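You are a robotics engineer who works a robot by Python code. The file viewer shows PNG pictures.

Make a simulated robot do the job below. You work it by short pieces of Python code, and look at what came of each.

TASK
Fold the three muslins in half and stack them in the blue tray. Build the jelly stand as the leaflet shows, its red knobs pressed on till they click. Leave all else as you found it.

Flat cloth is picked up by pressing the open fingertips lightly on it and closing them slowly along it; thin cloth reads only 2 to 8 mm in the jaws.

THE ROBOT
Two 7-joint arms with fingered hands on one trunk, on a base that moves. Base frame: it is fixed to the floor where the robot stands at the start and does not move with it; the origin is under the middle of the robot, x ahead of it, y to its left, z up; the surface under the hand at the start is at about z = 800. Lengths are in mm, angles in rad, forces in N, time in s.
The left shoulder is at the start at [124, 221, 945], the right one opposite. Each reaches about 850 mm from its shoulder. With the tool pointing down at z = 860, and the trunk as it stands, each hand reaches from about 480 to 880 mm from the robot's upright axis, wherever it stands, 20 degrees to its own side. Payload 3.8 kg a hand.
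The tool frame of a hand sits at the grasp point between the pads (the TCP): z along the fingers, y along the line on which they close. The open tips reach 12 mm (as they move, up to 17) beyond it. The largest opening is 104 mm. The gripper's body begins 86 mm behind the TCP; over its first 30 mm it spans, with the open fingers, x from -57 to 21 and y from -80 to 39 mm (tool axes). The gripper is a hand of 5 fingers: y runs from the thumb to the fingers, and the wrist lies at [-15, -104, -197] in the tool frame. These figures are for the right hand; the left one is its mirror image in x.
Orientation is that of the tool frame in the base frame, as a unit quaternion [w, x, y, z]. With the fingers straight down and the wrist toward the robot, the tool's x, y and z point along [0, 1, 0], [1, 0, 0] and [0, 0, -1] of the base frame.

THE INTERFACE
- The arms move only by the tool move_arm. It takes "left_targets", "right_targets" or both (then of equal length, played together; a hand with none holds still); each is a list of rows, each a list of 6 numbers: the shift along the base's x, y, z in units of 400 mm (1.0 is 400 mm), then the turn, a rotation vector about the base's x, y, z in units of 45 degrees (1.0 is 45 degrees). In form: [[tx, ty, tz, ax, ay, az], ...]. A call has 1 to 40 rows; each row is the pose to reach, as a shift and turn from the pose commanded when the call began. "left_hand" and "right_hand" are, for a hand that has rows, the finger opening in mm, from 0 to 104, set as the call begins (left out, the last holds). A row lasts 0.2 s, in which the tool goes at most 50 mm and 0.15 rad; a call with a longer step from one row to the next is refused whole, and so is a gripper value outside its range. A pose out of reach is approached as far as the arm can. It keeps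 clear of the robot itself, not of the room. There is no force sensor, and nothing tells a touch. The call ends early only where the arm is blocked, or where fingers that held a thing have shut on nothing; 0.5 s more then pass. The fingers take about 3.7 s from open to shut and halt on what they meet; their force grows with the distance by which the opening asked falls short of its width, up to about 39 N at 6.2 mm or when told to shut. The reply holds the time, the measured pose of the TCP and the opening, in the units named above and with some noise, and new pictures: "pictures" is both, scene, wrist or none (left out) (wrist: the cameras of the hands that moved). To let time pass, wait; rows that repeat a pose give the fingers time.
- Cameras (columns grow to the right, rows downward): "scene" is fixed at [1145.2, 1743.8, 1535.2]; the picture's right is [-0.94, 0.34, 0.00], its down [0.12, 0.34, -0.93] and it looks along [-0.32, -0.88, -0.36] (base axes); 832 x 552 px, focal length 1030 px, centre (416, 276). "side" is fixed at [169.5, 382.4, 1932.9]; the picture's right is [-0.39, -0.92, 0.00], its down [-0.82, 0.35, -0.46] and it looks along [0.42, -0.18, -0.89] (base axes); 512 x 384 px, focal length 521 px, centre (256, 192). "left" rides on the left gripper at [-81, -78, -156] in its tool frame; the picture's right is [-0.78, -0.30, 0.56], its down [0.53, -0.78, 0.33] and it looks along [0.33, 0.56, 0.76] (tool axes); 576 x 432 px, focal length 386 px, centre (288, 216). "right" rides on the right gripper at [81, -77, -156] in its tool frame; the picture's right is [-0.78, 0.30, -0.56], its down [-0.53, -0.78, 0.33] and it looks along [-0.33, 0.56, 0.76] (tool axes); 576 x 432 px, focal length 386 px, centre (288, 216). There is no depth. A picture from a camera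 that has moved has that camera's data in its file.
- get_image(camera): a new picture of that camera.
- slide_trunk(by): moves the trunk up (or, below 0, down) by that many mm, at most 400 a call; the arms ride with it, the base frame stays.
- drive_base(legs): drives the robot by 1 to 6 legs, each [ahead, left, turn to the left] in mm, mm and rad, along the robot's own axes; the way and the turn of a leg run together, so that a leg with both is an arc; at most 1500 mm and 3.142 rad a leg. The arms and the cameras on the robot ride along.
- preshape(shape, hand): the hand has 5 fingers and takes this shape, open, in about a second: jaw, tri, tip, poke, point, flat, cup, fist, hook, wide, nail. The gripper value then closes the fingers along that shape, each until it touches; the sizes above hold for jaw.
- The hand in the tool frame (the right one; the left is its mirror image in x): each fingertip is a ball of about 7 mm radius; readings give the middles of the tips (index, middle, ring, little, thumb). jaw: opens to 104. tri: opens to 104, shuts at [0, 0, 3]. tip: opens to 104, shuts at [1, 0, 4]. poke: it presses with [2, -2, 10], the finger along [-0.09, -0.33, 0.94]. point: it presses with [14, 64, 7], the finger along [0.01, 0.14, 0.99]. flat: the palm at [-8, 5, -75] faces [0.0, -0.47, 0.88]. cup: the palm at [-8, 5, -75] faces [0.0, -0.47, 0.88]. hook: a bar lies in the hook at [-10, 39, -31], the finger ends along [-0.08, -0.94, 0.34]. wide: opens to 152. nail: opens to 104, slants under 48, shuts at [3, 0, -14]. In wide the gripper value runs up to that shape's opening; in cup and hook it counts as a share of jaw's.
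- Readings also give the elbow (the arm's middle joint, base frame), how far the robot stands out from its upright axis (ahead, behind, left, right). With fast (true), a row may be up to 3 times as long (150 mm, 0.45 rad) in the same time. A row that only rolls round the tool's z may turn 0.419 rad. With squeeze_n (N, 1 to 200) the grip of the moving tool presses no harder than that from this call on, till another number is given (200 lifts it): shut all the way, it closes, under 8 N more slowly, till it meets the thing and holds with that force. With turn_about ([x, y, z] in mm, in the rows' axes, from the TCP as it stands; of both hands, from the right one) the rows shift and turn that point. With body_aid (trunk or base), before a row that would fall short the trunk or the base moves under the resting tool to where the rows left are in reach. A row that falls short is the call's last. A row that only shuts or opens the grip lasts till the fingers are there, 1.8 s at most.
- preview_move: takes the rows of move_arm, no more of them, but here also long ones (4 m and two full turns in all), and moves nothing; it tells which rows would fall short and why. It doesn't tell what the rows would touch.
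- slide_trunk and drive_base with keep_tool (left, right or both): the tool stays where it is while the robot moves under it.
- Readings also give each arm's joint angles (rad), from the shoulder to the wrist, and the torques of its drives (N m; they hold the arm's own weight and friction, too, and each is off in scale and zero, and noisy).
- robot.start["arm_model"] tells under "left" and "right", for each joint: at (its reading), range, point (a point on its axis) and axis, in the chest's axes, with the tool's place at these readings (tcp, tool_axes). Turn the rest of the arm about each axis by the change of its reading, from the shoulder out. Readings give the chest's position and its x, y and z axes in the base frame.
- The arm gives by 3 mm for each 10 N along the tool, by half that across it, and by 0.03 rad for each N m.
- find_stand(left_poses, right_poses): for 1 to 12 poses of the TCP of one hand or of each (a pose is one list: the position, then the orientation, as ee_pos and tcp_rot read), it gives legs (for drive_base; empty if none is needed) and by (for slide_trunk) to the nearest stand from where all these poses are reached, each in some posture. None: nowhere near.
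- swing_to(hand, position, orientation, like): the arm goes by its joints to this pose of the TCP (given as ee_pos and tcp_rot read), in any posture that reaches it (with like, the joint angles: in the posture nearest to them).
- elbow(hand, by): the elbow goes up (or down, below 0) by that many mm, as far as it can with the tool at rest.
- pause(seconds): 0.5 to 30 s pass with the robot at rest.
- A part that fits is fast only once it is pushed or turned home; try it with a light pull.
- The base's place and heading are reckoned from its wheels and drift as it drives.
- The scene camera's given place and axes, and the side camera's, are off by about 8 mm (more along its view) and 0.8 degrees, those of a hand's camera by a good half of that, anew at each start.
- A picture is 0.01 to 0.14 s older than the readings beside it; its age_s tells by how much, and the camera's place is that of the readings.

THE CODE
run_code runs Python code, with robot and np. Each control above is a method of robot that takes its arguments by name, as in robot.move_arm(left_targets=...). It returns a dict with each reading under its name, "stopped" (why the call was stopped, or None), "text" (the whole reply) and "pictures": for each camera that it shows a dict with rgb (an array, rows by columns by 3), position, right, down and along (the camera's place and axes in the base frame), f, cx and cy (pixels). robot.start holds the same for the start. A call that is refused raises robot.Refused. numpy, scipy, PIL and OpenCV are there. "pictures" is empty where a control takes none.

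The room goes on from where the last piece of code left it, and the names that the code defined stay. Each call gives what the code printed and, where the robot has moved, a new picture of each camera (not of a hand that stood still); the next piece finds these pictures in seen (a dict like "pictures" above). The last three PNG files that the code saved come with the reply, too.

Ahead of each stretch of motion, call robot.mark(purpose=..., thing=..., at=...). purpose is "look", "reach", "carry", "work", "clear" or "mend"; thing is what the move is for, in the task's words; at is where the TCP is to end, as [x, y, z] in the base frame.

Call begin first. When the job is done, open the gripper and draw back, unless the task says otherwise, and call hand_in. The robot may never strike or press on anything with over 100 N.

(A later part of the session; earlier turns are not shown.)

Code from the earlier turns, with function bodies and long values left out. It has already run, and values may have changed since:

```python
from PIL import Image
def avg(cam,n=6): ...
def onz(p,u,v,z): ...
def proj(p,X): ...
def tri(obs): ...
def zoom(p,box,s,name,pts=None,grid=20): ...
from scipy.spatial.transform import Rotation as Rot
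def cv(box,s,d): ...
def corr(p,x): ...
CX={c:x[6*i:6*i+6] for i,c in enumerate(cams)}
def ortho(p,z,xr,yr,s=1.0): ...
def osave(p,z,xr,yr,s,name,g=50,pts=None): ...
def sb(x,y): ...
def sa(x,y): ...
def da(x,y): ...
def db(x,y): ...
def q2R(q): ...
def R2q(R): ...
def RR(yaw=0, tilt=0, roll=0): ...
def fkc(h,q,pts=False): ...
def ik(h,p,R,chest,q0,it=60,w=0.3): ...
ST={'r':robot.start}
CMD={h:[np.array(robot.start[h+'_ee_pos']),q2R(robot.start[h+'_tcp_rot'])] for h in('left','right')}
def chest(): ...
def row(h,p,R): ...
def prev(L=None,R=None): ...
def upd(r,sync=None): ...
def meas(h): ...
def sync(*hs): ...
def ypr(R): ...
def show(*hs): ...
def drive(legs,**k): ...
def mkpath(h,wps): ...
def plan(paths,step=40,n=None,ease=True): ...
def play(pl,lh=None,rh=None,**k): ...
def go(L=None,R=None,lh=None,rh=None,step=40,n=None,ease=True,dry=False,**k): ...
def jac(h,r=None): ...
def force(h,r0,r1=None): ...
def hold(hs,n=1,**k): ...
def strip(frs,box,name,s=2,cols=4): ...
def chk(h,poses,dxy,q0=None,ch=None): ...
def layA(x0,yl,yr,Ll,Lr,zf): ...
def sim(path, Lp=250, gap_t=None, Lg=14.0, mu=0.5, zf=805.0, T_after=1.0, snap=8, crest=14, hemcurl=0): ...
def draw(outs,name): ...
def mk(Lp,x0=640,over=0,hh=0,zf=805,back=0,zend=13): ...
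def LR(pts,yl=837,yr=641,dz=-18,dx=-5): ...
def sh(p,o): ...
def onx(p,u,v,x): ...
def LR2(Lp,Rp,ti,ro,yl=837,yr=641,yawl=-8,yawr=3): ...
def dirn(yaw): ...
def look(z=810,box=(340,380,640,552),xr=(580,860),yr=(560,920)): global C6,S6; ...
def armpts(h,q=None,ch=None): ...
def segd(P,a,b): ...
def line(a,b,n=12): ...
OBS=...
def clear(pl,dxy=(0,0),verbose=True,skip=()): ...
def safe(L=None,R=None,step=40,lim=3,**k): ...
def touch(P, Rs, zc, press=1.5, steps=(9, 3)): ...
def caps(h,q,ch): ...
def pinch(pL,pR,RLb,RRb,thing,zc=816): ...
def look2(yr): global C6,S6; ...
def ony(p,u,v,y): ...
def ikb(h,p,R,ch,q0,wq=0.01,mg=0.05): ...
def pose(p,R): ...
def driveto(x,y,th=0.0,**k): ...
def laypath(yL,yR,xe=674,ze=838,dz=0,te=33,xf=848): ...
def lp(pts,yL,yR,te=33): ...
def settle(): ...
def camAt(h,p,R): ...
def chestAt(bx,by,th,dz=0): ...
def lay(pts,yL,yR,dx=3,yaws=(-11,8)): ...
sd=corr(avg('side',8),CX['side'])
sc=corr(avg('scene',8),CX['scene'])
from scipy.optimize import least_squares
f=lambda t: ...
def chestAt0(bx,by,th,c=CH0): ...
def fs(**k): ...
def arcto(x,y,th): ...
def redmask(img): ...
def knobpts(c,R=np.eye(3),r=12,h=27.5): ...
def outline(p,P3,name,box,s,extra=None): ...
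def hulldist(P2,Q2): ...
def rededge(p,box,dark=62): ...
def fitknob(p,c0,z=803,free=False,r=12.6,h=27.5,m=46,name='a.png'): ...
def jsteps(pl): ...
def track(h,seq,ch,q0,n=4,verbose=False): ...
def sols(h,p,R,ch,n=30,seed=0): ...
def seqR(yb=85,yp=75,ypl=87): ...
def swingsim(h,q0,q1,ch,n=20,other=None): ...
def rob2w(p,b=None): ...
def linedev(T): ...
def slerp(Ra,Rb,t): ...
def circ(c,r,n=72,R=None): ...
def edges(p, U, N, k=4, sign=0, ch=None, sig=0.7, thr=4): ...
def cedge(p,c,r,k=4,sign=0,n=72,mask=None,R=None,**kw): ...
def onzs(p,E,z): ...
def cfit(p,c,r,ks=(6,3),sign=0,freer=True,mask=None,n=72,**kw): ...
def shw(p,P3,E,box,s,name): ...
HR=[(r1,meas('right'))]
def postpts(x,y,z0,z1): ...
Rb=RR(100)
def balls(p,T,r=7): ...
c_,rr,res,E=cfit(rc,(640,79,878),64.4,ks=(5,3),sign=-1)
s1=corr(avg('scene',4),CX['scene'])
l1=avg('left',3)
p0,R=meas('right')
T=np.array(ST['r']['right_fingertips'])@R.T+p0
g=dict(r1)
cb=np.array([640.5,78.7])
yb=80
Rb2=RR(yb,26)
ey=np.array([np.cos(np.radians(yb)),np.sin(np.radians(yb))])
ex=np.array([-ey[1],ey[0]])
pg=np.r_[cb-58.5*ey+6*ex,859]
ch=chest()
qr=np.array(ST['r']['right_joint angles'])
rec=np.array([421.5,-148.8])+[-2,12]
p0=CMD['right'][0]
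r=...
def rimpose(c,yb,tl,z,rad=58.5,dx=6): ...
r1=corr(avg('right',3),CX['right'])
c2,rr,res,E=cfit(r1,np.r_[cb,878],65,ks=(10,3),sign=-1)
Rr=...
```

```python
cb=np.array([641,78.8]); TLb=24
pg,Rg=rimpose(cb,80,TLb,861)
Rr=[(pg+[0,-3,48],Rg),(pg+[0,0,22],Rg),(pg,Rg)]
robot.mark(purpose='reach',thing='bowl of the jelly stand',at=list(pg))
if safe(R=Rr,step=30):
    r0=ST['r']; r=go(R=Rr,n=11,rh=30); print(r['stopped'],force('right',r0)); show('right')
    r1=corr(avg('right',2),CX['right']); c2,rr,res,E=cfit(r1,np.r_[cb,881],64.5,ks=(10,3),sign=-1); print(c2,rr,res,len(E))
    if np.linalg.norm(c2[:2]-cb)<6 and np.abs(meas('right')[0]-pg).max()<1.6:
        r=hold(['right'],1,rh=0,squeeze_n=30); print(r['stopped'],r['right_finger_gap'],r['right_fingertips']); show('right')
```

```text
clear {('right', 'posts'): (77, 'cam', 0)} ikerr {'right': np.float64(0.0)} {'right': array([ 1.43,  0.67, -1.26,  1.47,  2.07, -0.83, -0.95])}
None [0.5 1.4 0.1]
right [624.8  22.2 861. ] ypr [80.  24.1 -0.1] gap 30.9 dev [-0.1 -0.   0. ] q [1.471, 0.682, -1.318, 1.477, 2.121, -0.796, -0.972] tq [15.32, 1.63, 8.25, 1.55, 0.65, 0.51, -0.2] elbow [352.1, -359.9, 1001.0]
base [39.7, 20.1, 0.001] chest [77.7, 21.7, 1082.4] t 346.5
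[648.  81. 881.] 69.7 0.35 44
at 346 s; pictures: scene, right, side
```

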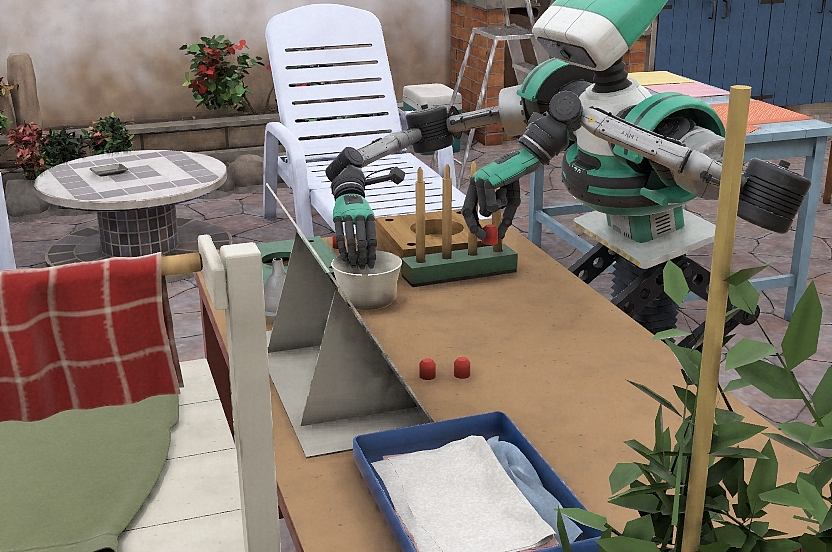

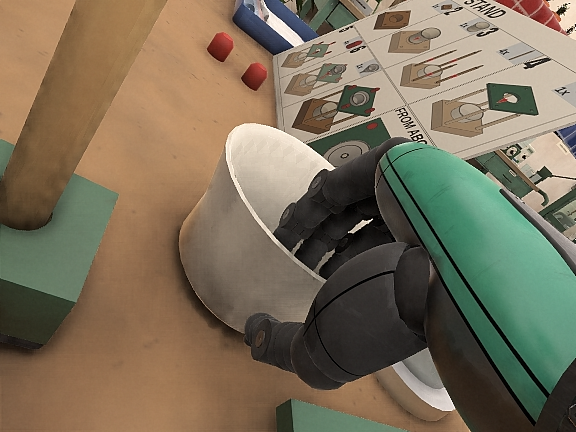

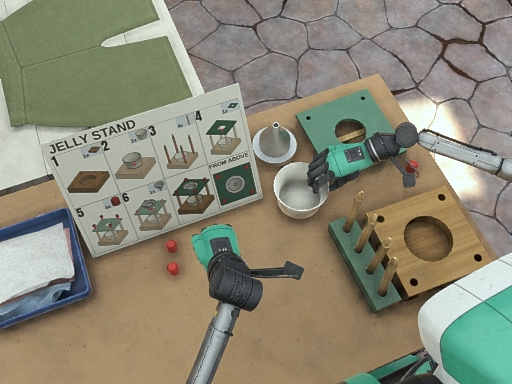

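```python
HR.append((avg('right',3),meas('right')))
r=hold(['right'],1,rh=0,squeeze_n=30); print(r['stopped'],r['right_finger_gap'],r['right_fingertips']); show('right')
rb0=avg('right',2); r0=ST['r']
if r['right_finger_gap']<12:
    robot.mark(purpose='carry',thing='bowl of the jelly stand',at=list(pg+[0,0,25]))
    r=go(R=[(pg+[0,0,22],Rg)],n=3); print(r['stopped'],r['right_finger_gap'],force('right',r0)); show('right')
```

```text
None 0.4 [[4.9, 5.8, 4.0], [-9.4, 4.2, 3.3], [-27.0, 9.3, 0.4], [-42.3, 18.8, -12.1], [0.6, -5.6, 1.9]]
right [624.5  22.2 861.1] ypr [80.2 24.  -0.1] gap 0.4 dev [-0.4 -0.   0.1] q [1.471, 0.681, -1.318, 1.477, 2.121, -0.798, -0.974] tq [15.48, 1.33, 8.96, 1.12, 0.66, 0.77, -0.21] elbow [352.1, -359.9, 1001.0]
base [39.7, 20.1, 0.001] chest [77.6, 21.7, 1082.4] t 348.6
None 0.2 [ 0.8  0.2 -2.2]
right [624.6  21.5 882.8] ypr [80.  23.7 -0. ] gap 0.2 dev [-0.3 -0.7 -0.2] q [1.508, 0.689, -1.307, 1.494, 2.11, -0.82, -0.922] tq [16.62, 1.3, 9.63, 1.87, 0.98, 0.88, -0.21] elbow [353.0, -362.1, 1010.0]
base [39.7, 20.1, 0.001] chest [78.0, 21.7, 1082.4] t 349.8
at 350 s; pictures: scene, right, side
```

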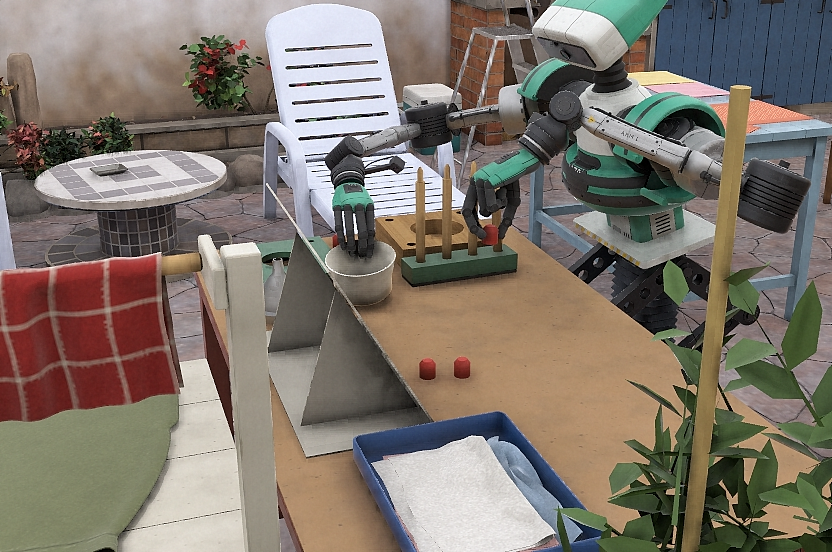

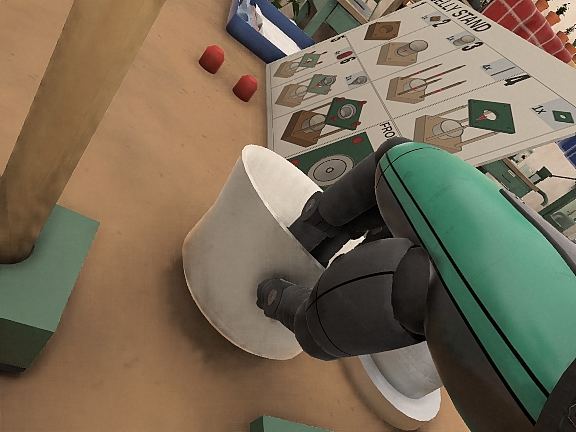

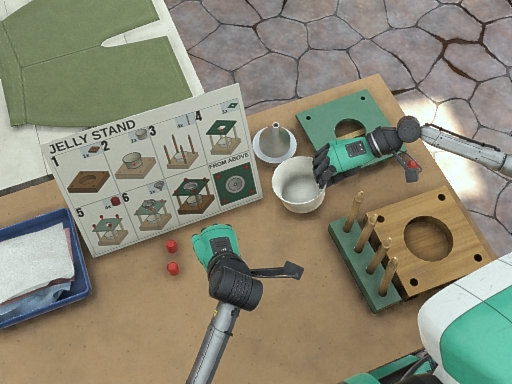

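```python
def nR(ax,ay): return Rot.from_rotvec([ax,ay,0]).as_matrix()
def rimfit(ps,c,r,tilt=(0,0),ks=(5,3,2),sign=-1,n=90,masks=None,freer=False,fixz=False):
    x=np.r_[c,tilt,r].astype(float)
    for k in ks:
        Es=[cedge(p,x[:3],x[5],k,sign,n,None if masks is None else masks[i],R=nR(*x[3:5])) for i,p in enumerate(ps)]
        def f(y):
            out=[]
            for p,E in zip(ps,Es):
                U=proj(p,circ(y[:3],y[5] if freer else r,240,nR(*y[3:5])))
                d=np.linalg.norm(E[:,None]-U[None],axis=2); i=d.argmin(1); T=U[(i+1)%240]-U[i-1]; N=np.c_[T[:,1],-T[:,0]]; N/=np.linalg.norm(N,axis=1)[:,None]
                out.append(((E-U[i])*N).sum(1))
            return np.concatenate(out+[[0.01*(y[5]-r)],[(y[2]-c[2])*(10 if fixz else 0.001)]])
        s=least_squares(f,x,loss='cauchy',f_scale=.3,x_scale=[1,1,1,.02,.02,1]); x=s.x
    return x,float(np.median(np.abs(s.fun))),Es
s1=corr(avg('scene',4),CX['scene']); d1=corr(avg('side',4),CX['side'])
x,res,Es=rimfit([s1,d1],(652,70,884),64.4,(-.15,0)); print(x[:3].round(1),np.degrees(x[3:5]).round(1),res)
Rw=nR(*x[3:5]); bot=x[:3]-76*Rw[:,2]; print('bottom centre',bot.round(1),'lowest',circ(bot,50,72,Rw)[:,2].min())
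shw(s1,[circ(x[:3],64.4,90,Rw),circ(bot,52,72,Rw)],Es[0],(310,225,420,320),8,'a.png'); shw(d1,[circ(x[:3],64.4,90,Rw),circ(bot,52,72,Rw)],Es[1],(250,140,350,230),8,'b.png');
```

```text
[653.7  67.3 885.2] [-9.4  6.4] 0.13927520657188944
bottom centre [645.3  55.  810.7] lowest 800.8531130382215
at 350 s; pictures: a.png, b.png
```

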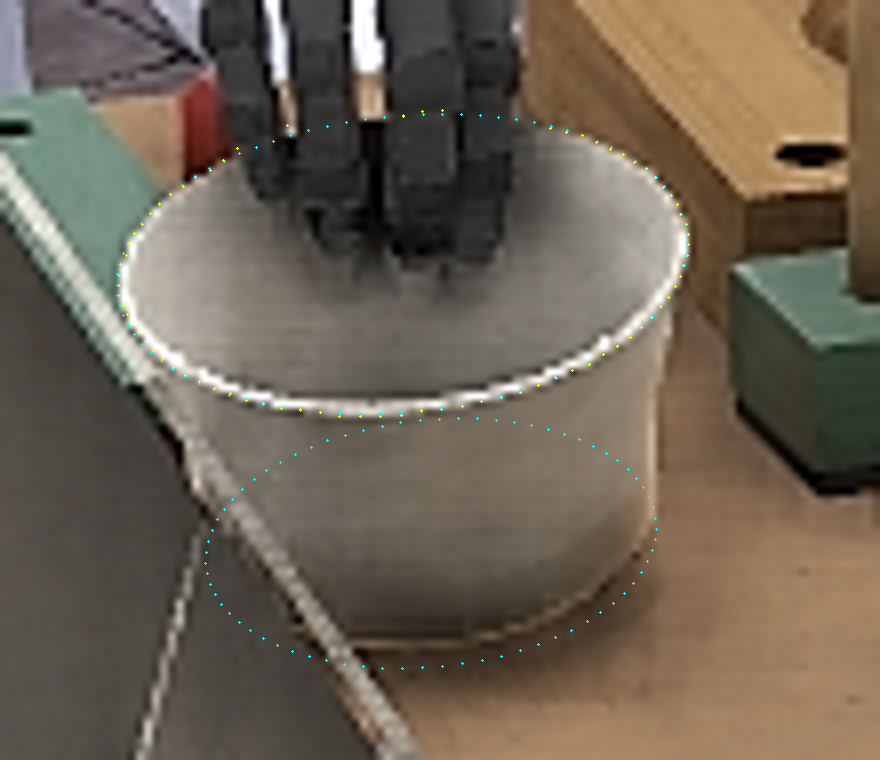

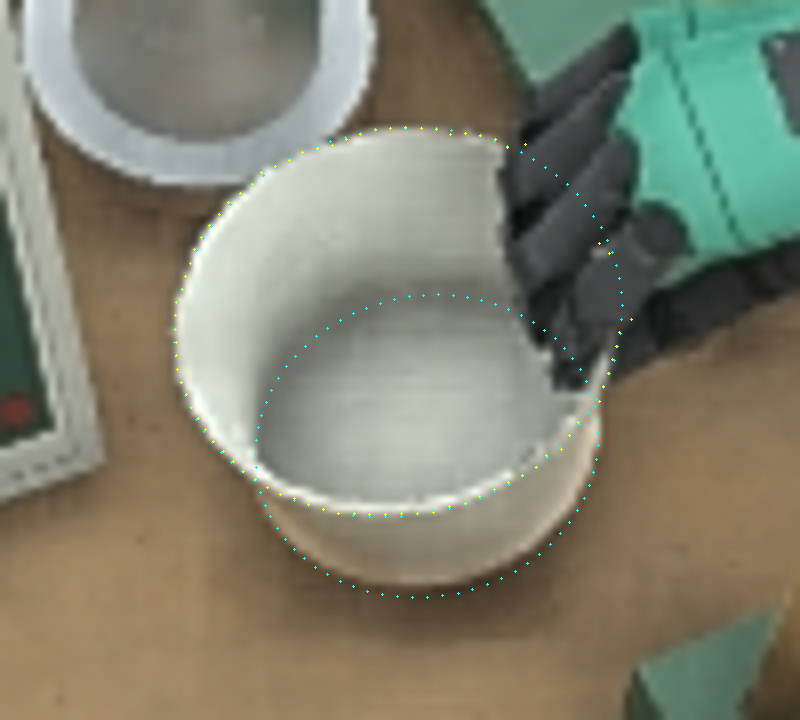

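```python
OFFR=np.array([-2,11.3,6.5])
p0,R0h=CMD['right']; bc=x[:3]-55*Rw[:,2]+OFFR   # a point on the bowl's axis near its foot
bt=R0h.T@(bc-p0)
def bowlpose(c,lev,dyaw):
    Rn=Rot.from_euler('z',dyaw,degrees=True).as_matrix()@nR(*(-lev*x[3:5]))@R0h
    return (np.array(c,float)-Rn@bt,Rn)
recW=np.array([421.5,-148.8]); rec=recW+OFFR[:2]
for lev,dy in((.8,-5),(.6,-5),(.8,-12)):
    Rr=[bowlpose(bc+[0,-5,35],lev*.3,0),bowlpose((640,0,892),lev*.6,0),bowlpose((600,-105,892),lev,dy/2),bowlpose((510,-137,890),lev,dy),bowlpose(np.r_[rec,882],lev,dy)]
    R2=Rr+[bowlpose(np.r_[rec,832],lev,dy)]
    o=track('right',[('',p,R) for p,R in R2],chest(),ST['r']['right_joint angles'])
    print(lev,dy,ypr(Rr[-1][1]),Rr[-1][0].round(0),prev(None,plan({'right':R2})['right'])[:60],[(x_[1],x_[2],x_[3]) for x_ in o[-3:]])
```

```text
0.8 -5 [77.1 32.2 -4.4] [ 391. -188.  919.] every row is in reach
right fingertips at the last pose, as  [(np.float64(0.0), np.float64(0.02), 5), (np.float64(0.0), np.float64(0.09), 5), (np.float64(0.0), np.float64(0.2), 4)]
0.6 -5 [76.5 30.2 -3.2] [ 392. -187.  921.] every row is in reach
right fingertips at the last pose, as  [(np.float64(0.0), np.float64(0.13), 5), (np.float64(0.0), np.float64(0.09), 5), (np.float64(0.0), np.float64(0.19), 4)]
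0.8 -12 [70.1 32.2 -4.4] [ 385. -184.  919.] every row is in reach
right fingertips at the last pose, as  [(np.float64(1.2), np.float64(0.02), 5), (np.float64(0.0), np.float64(0.05), 4), (np.float64(0.0), np.float64(0.1), 4)]
at 350 s; pictures: scene, side
```

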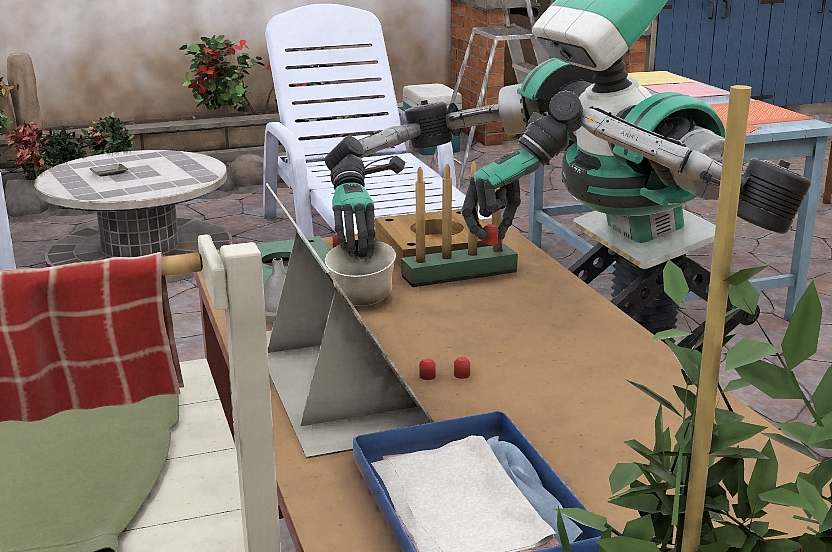

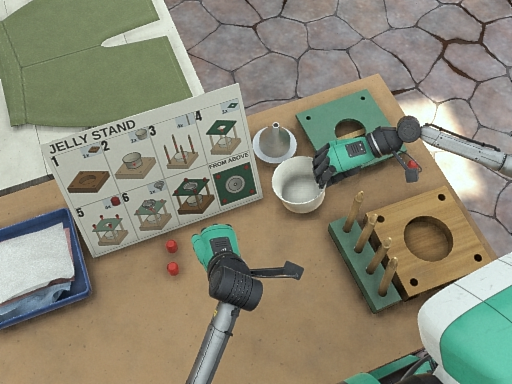

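```python
lev,dy=.7,-4
Rr=[bowlpose(bc+[0,-5,35],lev*.3,0),bowlpose((640,0,892),lev*.6,0),bowlpose((600,-105,894),lev*.9,dy/2),bowlpose((510,-137,894),lev,dy),bowlpose(np.r_[rec,886],lev,dy)]
robot.mark(purpose='carry',thing='bowl of the jelly stand',at=list(Rr[-1][0]))
if safe(R=Rr,step=28):
    r=go(R=Rr,step=28); print(r['stopped'],r['right_fingertips']); show('right')
    s1=corr(avg('scene',4),CX['scene']); d1=corr(avg('side',4),CX['side']); r1=corr(avg('right',3),CX['right'])
    x2,res,Es=rimfit([s1,d1],np.r_[recW+[2,3],934],64.4,(-.05,0.03),ks=(6,4,2)); print(x2[:3].round(1),np.degrees(x2[3:5]).round(1),res)
    Rw2=nR(*x2[3:5]); bot=x2[:3]-70*Rw2[:,2]; print('bottom centre',bot.round(1))
    shw(s1,[circ(x2[:3],64.4,90,Rw2),circ(bot,51,72,Rw2)],Es[0],(380,150,500,260),8,'a.png'); shw(d1,[circ(x2[:3],64.4,90,Rw2),circ(bot,51,72,Rw2)],Es[1],(380,170,500,290),8,'b.png');
```

```text
clear {('right', 'posts'): (79, 'palm_i', 1)} ikerr {'right': np.float64(6.5)} {'right': array([ 1.37,  1.94, -1.33,  2.35,  2.83, -0.84, -1.6 ])}
None [[5.6, 7.4, 4.3], [-11.9, 3.8, 2.8], [-26.9, 6.4, -0.8], [-41.0, 15.0, -13.1], [1.1, -5.7, 1.6]]
right [ 391.7 -187.9  924.3] ypr [77.8 31.1 -3.6] gap 0.0 dev [-0.3  0.   0.5] q [1.333, 1.944, -1.3, 2.347, 2.841, -0.84, -1.611] tq [4.18, 5.04, 6.61, -0.29, 1.25, -0.07, -0.22] elbow [51.0, -482.0, 1115.9]
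base [39.7, 20.1, 0.001] chest [77.8, 21.5, 1082.3] t 353.7
[ 422.7 -145.8  939.4] [-3.4  1.6] 0.14413318644718412
bottom centre [ 420.7 -149.9  869.5]
at 354 s; pictures: scene, right, side, a.png, b.png
```

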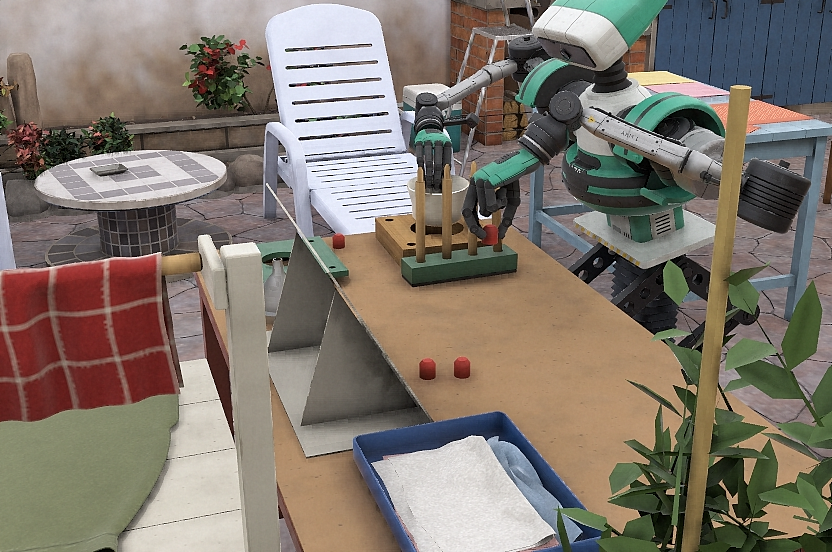

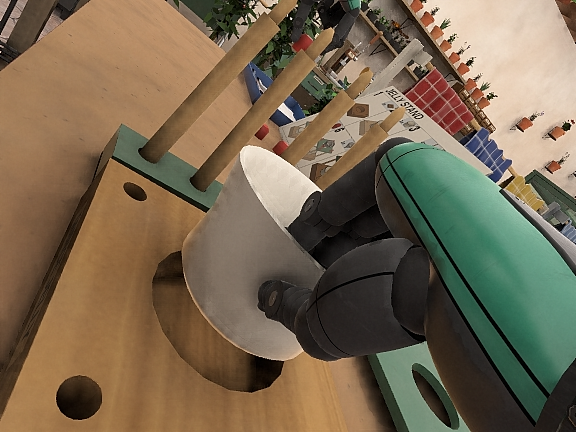

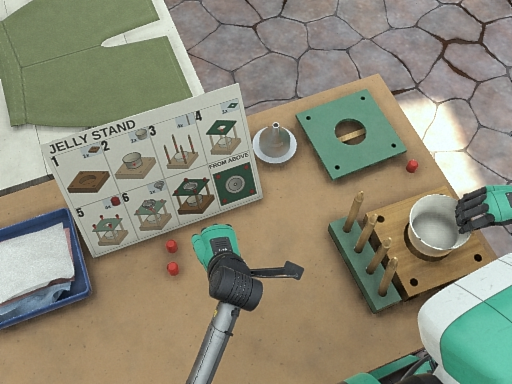

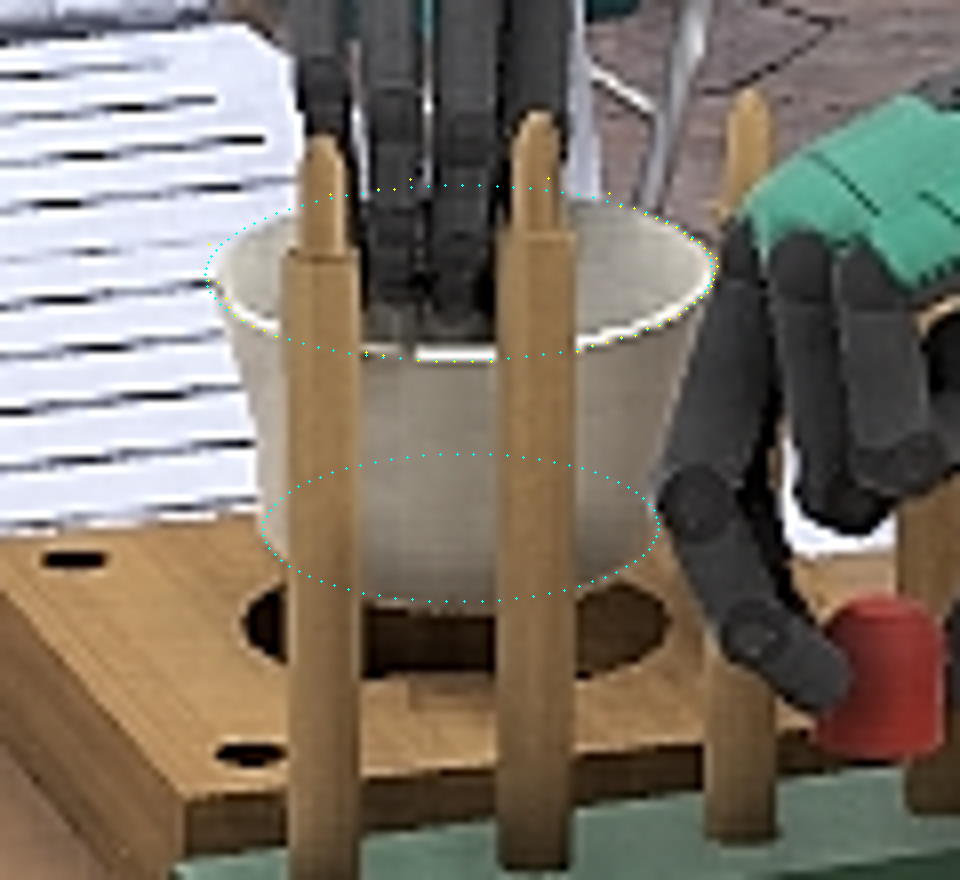

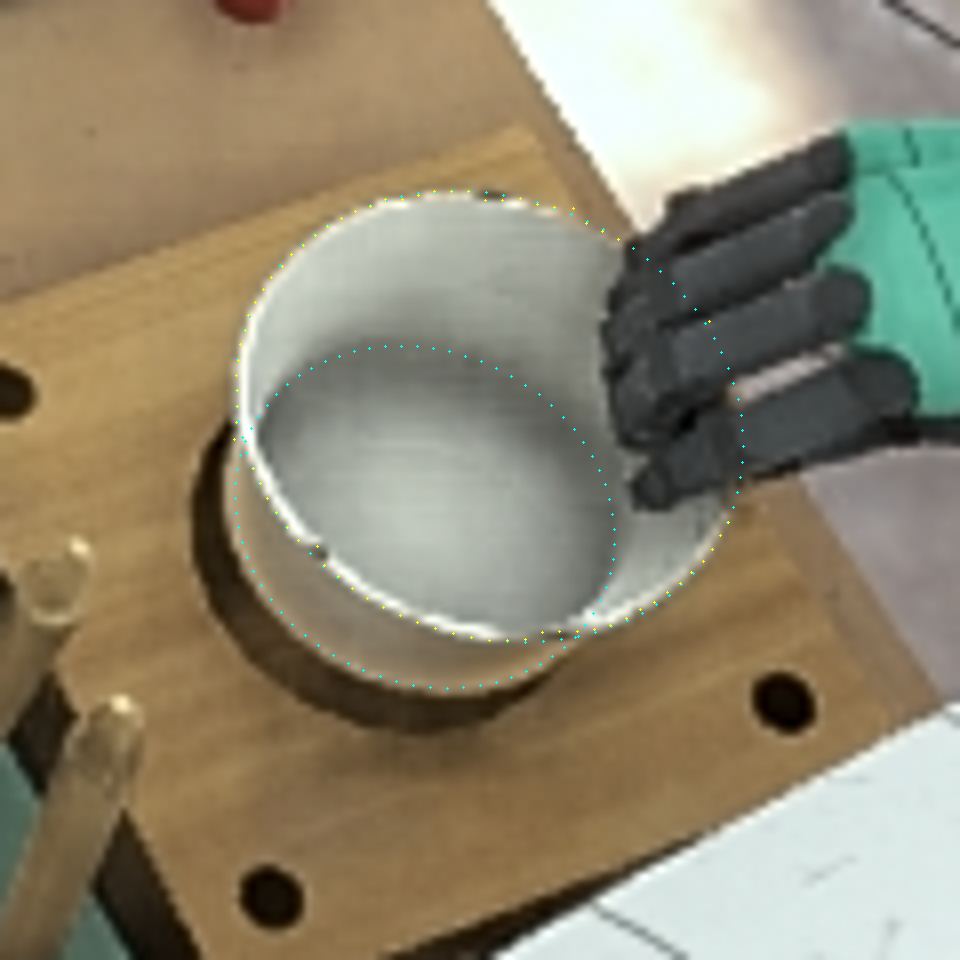

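```python
HR.append((avg('right',4),meas('right'))); r1=corr(HR[-1][0],CX['right'])
xr,res,Es=rimfit([sc,sd],np.r_[recW,843],55.5,(0,0),ks=(2,1.5),sign=1,freer=True); print('recess W',xr.round(2),res)
zt=843+6.5
print('holes',onz(r1,135,192,zt),onz(r1,79,398,zt))
hh=[]
for u,v in((135,192),(79,398)):
    c_,rr,res,E=cfit(r1,onz(r1,u,v,zt),9,ks=(5,2),sign=1); print(c_,rr,res,len(E)); hh.append(c_)
P=onzs(r1,[(172,252),(153,275),(158,315),(185,360),(225,388),(260,390),(283,368)],zt)[:,:2]
s=least_squares(lambda x:np.linalg.norm(P-x[:2],axis=1)-x[2],[420,-137,55]); print(s.x)
msk=lambda E:(E[:,0]<172)|((E[:,1]>362)&(E[:,0]<290))|((E[:,0]<200)&(E[:,1]>320))
c_,rr,res,E=cfit(r1,np.r_[s.x[:2],zt],s.x[2],ks=(4,2),sign=1,mask=msk,n=120); print('recess',c_,rr,res,len(E))
shw(r1,[circ(c_,rr,120),circ(x2[:3]+OFFR,64.4,90,Rw2),circ(bot+OFFR,52.5,72,Rw2)]+[circ(h_,9,24) for h_ in hh],E,(40,120,400,432),3,'a.png');
```

```text
recess W [ 422.58 -148.08  844.1    -0.      0.     55.32] 0.09627398429471642
holes [347.16419013 -54.76339398 849.5       ] [ 335.75892142 -215.99456733  849.5       ]
[346.9 -53.8 849.5] 9.5 0.08 72
[ 335.9 -215.3  849.5] 9.5 0.04 72
[ 422.43693355 -139.35835662   56.63341664]
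recess [ 421.4 -140.2  849.5] 55.9 0.16 65
at 354 s; pictures: a.png
```

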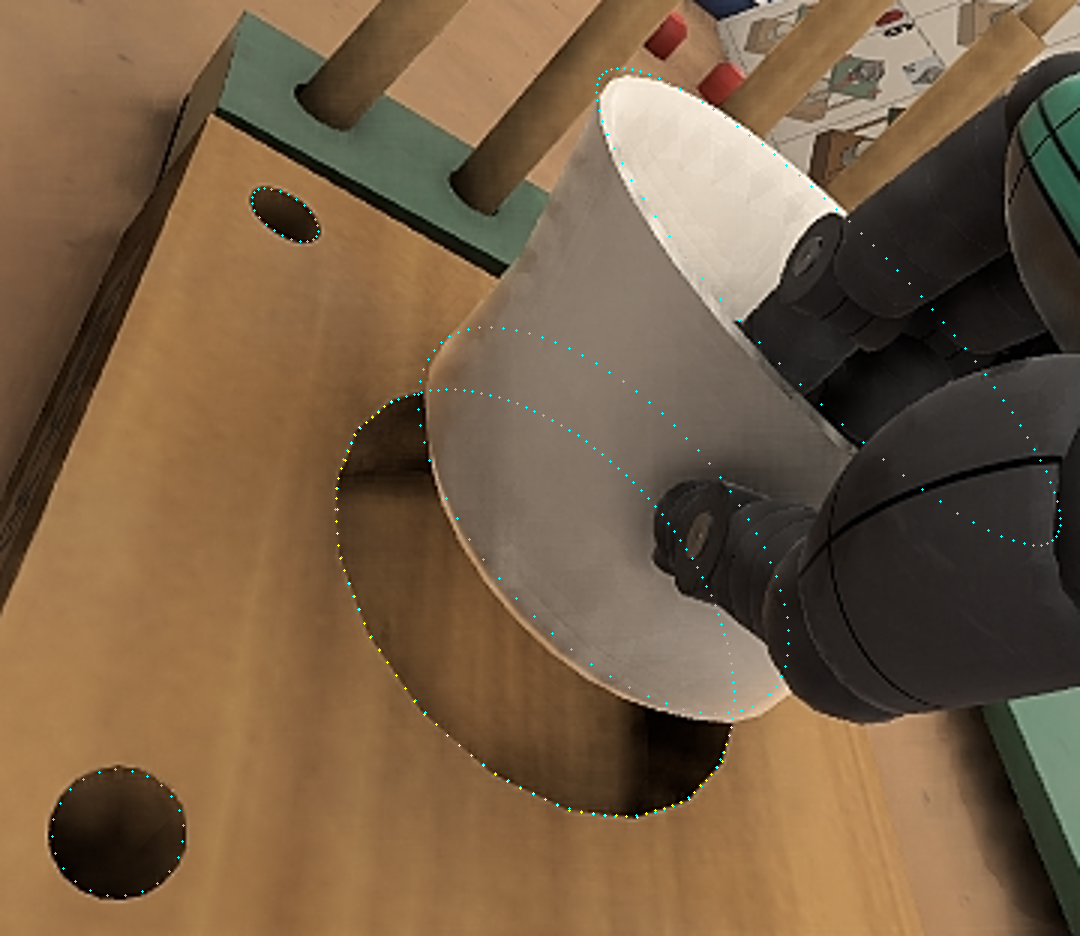

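```python
p0,Rc=CMD['right']; r0=ST['r']; pxy=p0[:2]+[0.8,0.2]
robot.mark(purpose='carry',thing='bowl of the jelly stand',at=list(np.r_[pxy,866]))
r=play({'right':[(np.r_[pxy,z],Rc) for z in (916,906,898,891,883,875,869)]}); print(r['stopped'],force('right',r0)); show('right')
s1=corr(avg('scene',3),CX['scene']); d1=corr(avg('side',3),CX['side'])
x3,res,Es=rimfit([s1,d1],x2[:3]+[0,0,-55],64.4,x2[3:5],ks=(5,3,2)); print(x3[:3].round(1),np.degrees(x3[3:5]).round(1),res)
```

```text
None [-0.2 -3.1  1.7]
right [ 392.1 -188.3  869.1] ypr [78.  31.3 -3.9] gap 0.0 dev [-0.7 -0.6  0.1] q [1.36, 1.874, -1.504, 2.304, 2.806, -0.78, -1.758] tq [3.73, 4.08, 6.39, 0.88, 1.13, -0.16, -0.23] elbow [66.0, -487.0, 1100.9]
base [39.7, 20.1, 0.001] chest [77.6, 21.4, 1082.5] t 355.5
[ 422.2 -146.7  885.7] [-0.9  0.9] 0.10371434208027747
at 356 s; pictures: scene, right, side
```

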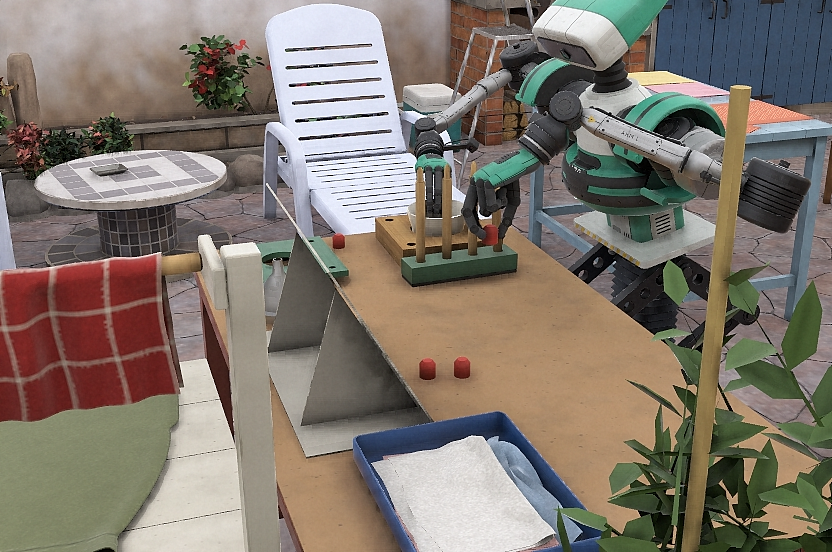

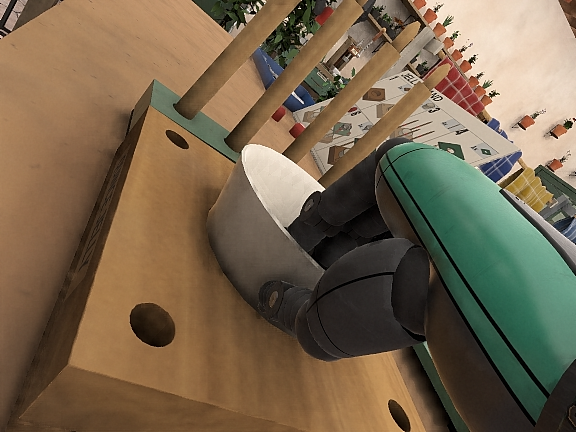

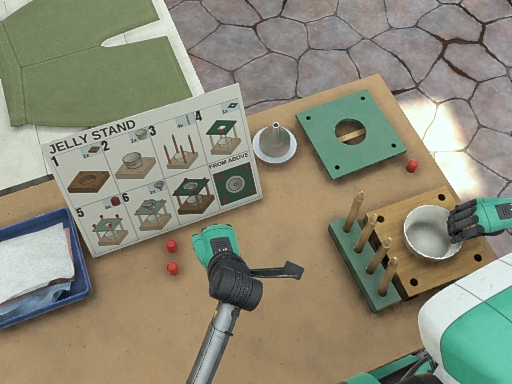

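```python
p0,Rc=CMD['right']
robot.mark(purpose='clear',thing='bowl of the jelly stand',at=[440,-130,1050])
r=hold(['right'],1,rh=22); print(r['right_finger_gap'],r['right_fingertips'])
ey=np.array([np.cos(np.radians(68)),np.sin(np.radians(68)),0])
Rp=RR(100)
Rr=[(p0-5*ey+[0,0,18],Rc),(p0-8*ey+[0,0,48],slerp(Rc,Rp,.1)),(np.array([425,-165,985.]),slerp(Rc,Rp,.55)),(np.array([470,-95,1060.]),Rp)]
if r['right_finger_gap']>18 and safe(R=Rr,step=35):
    r=go(R=Rr,step=35); print(r['stopped'])
    robot.mark(purpose='reach',thing='first post of the jelly stand',at=[513,21,988])
    r=upd(robot.preshape(shape='tri',hand='right')); show('right')
    s1=corr(avg('scene',4),CX['scene']); d1=corr(avg('side',4),CX['side']); HR.append((avg('right',4),meas('right'))); r1=corr(HR[-1][0],CX['right'])
    x3,res,Es=rimfit([s1,d1],x3[:3],64.4,x3[3:5],ks=(3,2)); print(x3[:3].round(1),np.degrees(x3[3:5]).round(1),res)
```

```text
21.8 [[5.9, 18.2, 3.8], [-11.3, 17.4, 3.8], [-27.2, 18.5, -0.5], [-43.1, 21.4, -11.9], [-0.2, -17.4, 1.9]]
clear {} ikerr {'right': np.float64(0.0)} {'right': array([ 1.82,  0.91, -1.06,  1.82,  2.17, -1.59, -0.66])}
None
right [ 469.7  -95.2 1060.4] ypr [ 1.001e+02  1.000e-01 -0.000e+00] gap 96.6 dev [-0.3 -0.2  0.4] q [1.768, 0.888, -0.986, 1.826, 2.142, -1.614, -0.642] tq [11.82, 0.78, 6.94, -0.54, 0.48, 0.6, -0.2] elbow [322.0, -410.1, 1084.0]
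base [39.7, 20.1, 0.001] chest [77.2, 21.5, 1083.1] t 360.5
[ 421.8 -146.4  885. ] [ 0.1 -0.1] 0.09203076866256087
at 365 s; pictures: scene, right, side
```

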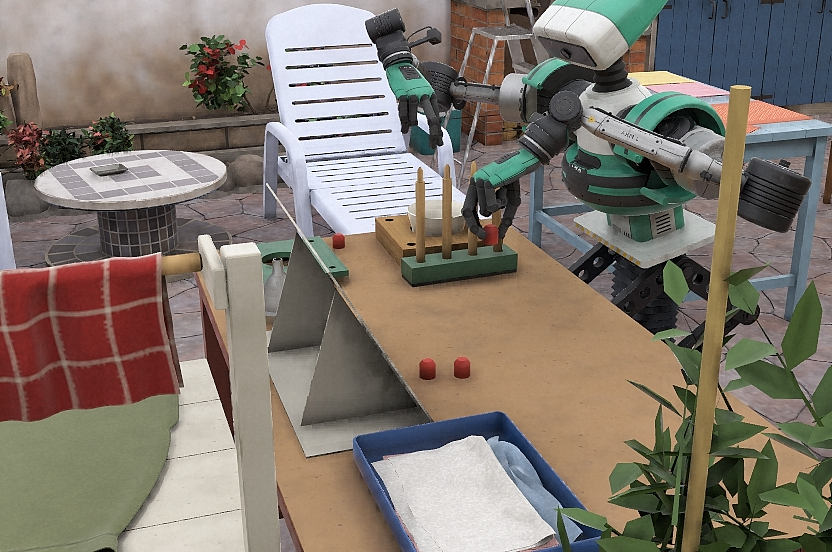

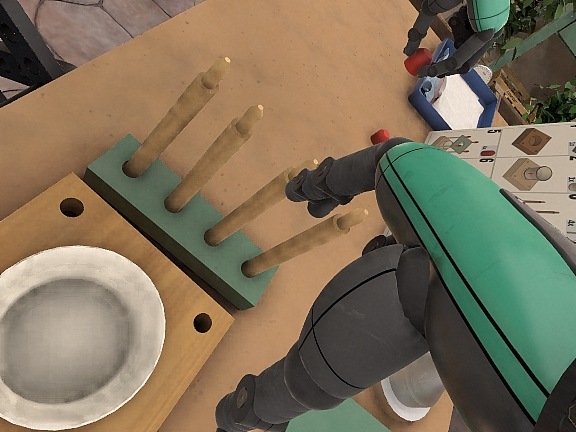

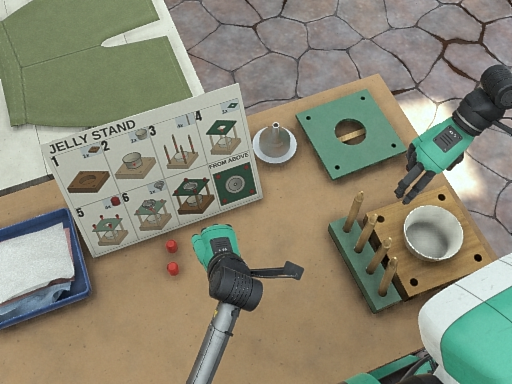

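```python
def sil(p,A,B,r,ts):
    A=np.array(A,float);B=np.array(B,float);ax=(B-A)/np.linalg.norm(B-A);C=A+np.outer(ts,B-A)
    v=p['position']-C; v-=np.outer(v@ax,ax); d=np.linalg.norm(v,axis=1)[:,None]; v/=d; w=np.cross(ax,v); s=r/d; c_=np.sqrt(1-s**2)
    return [proj(p,C+r*(s*v+sg*c_*w)) for sg in(1,-1)]
def cyledges(p,A,B,r,t0=.05,t1=.95,k=4,n=40,**kw):
    S=sil(p,A,B,r,np.linspace(t0,t1,n)); out=[]
    for i,U in enumerate(S):
        T=U[-1]-U[0]; N=np.array([T[1],-T[0]]); N/=np.linalg.norm(N)
        E,ok=edges(p,U,np.tile(N,(n,1)),k,0,**kw); out.append(E[ok])
    return out
def cylres(p,A,B,r,Es):
    out=[]
    for U,E in zip(sil(p,A,B,r,np.array([0,1.])),Es):
        T=U[1]-U[0]; N=np.array([T[1],-T[0]]); N/=np.linalg.norm(N); out.append((E-U[0])@N)
    return np.concatenate(out)
def cylfit(ps,A,B,r=8.75,ks=(3,2),offs=None,trs=None,freer=False,pri=(0.01,0.01),thr=2.5):
    A=np.array(A,float);B=np.array(B,float); x0=np.r_[A[:2],B[:2],r]; x=x0.copy(); offs=offs or [np.zeros(3)]*len(ps); trs=trs or [(.05,.95)]*len(ps)
    for k in ks:
        Es=[cyledges(p,np.r_[x[:2],A[2]]+o,np.r_[x[2:4],B[2]]+o,x[4],*tr,k=k,thr=thr) for p,o,tr in zip(ps,offs,trs)]
        f=lambda y:np.concatenate([cylres(p,np.r_[y[:2],A[2]]+o,np.r_[y[2:4],B[2]]+o,y[4],E) for p,o,E in zip(ps,offs,Es)]+[(y-x0)*np.r_[[pri[0]]*2,[pri[1]]*2,0.01 if freer else 30]])
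        s=least_squares(f,x,loss='cauchy',f_scale=.3); x=s.x
    return x.round(2),round(float(np.median(np.abs(s.fun))),2),Es
PW=[]
for x0 in (515,460,406,352):
    xx,res,Es=cylfit([s1,d1] if x0>400 else [sc,d1],(x0,10,840),(x0+(4 if x0<400 else 0),10,995),ks=(3,2,1.5),freer=True); PW.append(xx); print(xx,res,[len(e) for E in Es for e in E])
for u,v in ((366,211),(316,160),(260,107),(226,59)): print(onz(r1,u,v,1029.5).round(1))
for u,v in ((249,268),(213,237),(173,203),(130,168)): print(onz(r1,u,v,844.5).round(1))
for u,v in ((203,323),(72,207)): print(cfit(r1,onz(r1,u,v,850.5),9.5,ks=(4,2),sign=1)[:3])
print(cfit(r1,(420,-135,891.5),64.4,ks=(10,3),sign=-1)[:3])
HW=[]
for h_ in ((504.9,-72.6),(497.5,-232.5),(345.6,-65),(338.1,-224.9)):
    c_=cfit(d1,h_+(844,),9.5,ks=(2,1.5),sign=1,n=36); HW.append(c_[0]); print('hole W',c_[:3])
P3=[]
for xx in PW: P3+=[circ(np.r_[xx[:2],838]+OFFR,8.75,24),circ(np.r_[xx[2:4],997]+OFFR,8.75,24)]
outline(r1,P3+[circ(h_+OFFR,9.5,24) for h_ in HW],'a.png',(40,30,400,360),3);
```

```text
[516.59   8.25 516.08   9.3    8.56] 0.09 [39, 38, 40, 40]
[463.04   8.9  462.07   8.36   9.13] 0.11 [39, 40, 38, 31]
[408.94   7.02 407.82   8.79   8.93] 0.22 [26, 26, 37, 39]
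[3.5731e+02 1.1640e+01 3.6121e+02 6.0000e-02 8.8400e+00] 0.17 [37, 37, 19, 10]
[ 513.8   20.8 1029.5]
[ 458.7   21.3 1029.5]
[ 404.2   18.9 1029.5]
[ 366.    28.7 1029.5]
[515.   21.  844.5]
[461.5  21.  844.5]
[405.8  20.7 844.5]
[351.   18.9 844.5]
(array([503.3, -61.2, 850.5]), np.float64(9.4), 0.08)
(array([343.7, -52.2, 850.5]), np.float64(9.3), 0.06)
(array([ 417.2, -135.1,  891.5]), np.float64(63.7), 0.09)
hole W (array([506.1, -72.2, 844. ]), np.float64(8.4), 0.1)
hole W (array([ 498.7, -231.7,  844. ]), np.float64(8.5), 0.12)
hole W (array([346.7, -64.5, 844. ]), np.float64(8.6), 0.07)
hole W (array([ 338.8, -224.2,  844. ]), np.float64(8.6), 0.12)
at 365 s; pictures: a.png
```

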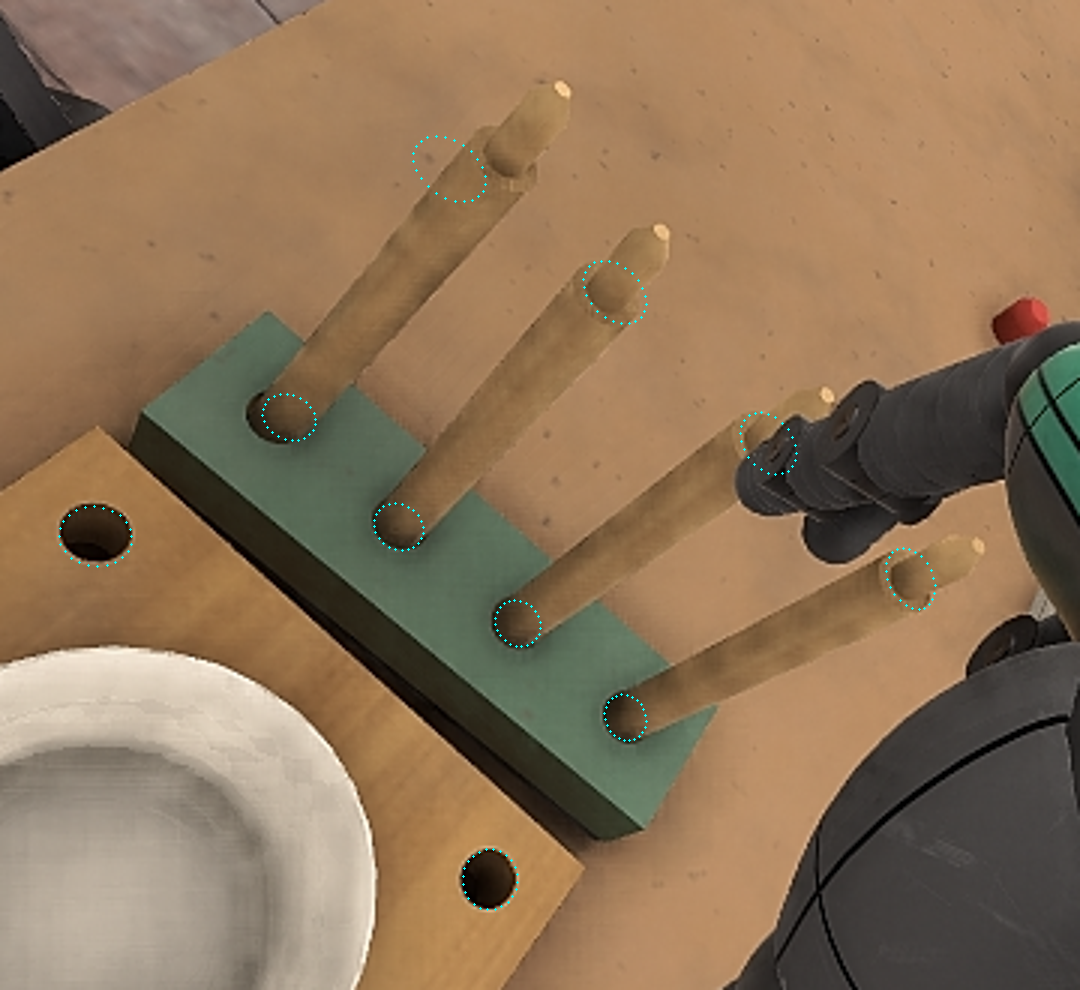

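```python
OFFR=np.array([-2.4,11.6,6.5]); HW=np.array(HW)
OBS['posts']=(np.vstack([postpts(x,9,838,1020)+OFFR for x in(462,408,360)]),9)
def seek(pc,ztop=1056,zg=989,R=None,n=None,rh=38,via=None):
    R=Rp if R is None else R
    return (via or [])+[(np.r_[pc,ztop-6],R),(np.r_[pc,1015],R),(np.r_[pc,zg],R)]
pc=np.array([514.0,20.8])
Rr=seek(pc,via=[(np.array([503,-8,1062.]),Rp)])
robot.mark(purpose='reach',thing='first post of the jelly stand',at=list(Rr[-1][0]))
if safe(R=Rr,step=22):
    r0=ST['r']; r=go(R=Rr,step=20,rh=38); print(r['stopped'],force('right',r0)); show('right')
    r1=corr(avg('right',3),CX['right']); p0,R=meas('right'); T=np.array(r['right_fingertips'])@R.T+p0
    xx,res,Es=cylfit([r1],np.r_[pc,845],np.r_[pc,1003],ks=(5,2),trs=[(.05,.7)],pri=(.05,.05)); print(xx,res)
    shw(r1,[circ(np.r_[xx[:2],844.5],8.75,24),circ(np.r_[xx[2:4],1003.5],8.75,24)]+balls(r1,T[[0,1,4]]),np.vstack(Es[0]),(100,180,400,432),4,'a.png')
```

```text
clear {('right', 'posts'): (55, 'palm_i', 9)} ikerr {'right': np.float64(0.0)} {'right': array([ 1.74,  0.58, -1.18,  1.67,  1.94, -1.41, -0.62])}
None [ 0.7  1.  -3.5]
right [513.2  20.4 988.9] ypr [100.1   0.3  -0. ] gap 36.3 dev [-0.8 -0.4 -0.1] q [1.73, 0.583, -1.159, 1.677, 1.937, -1.419, -0.62] tq [13.6, 0.76, 8.12, 0.24, 0.49, 0.58, -0.19] elbow [377.0, -336.8, 1065.9]
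base [39.7, 20.1, 0.001] chest [78.0, 21.5, 1081.7] t 368.1
[510.06  16.61 509.29  15.73   8.75] 0.08
at 368 s; pictures: scene, right, side, a.png
```

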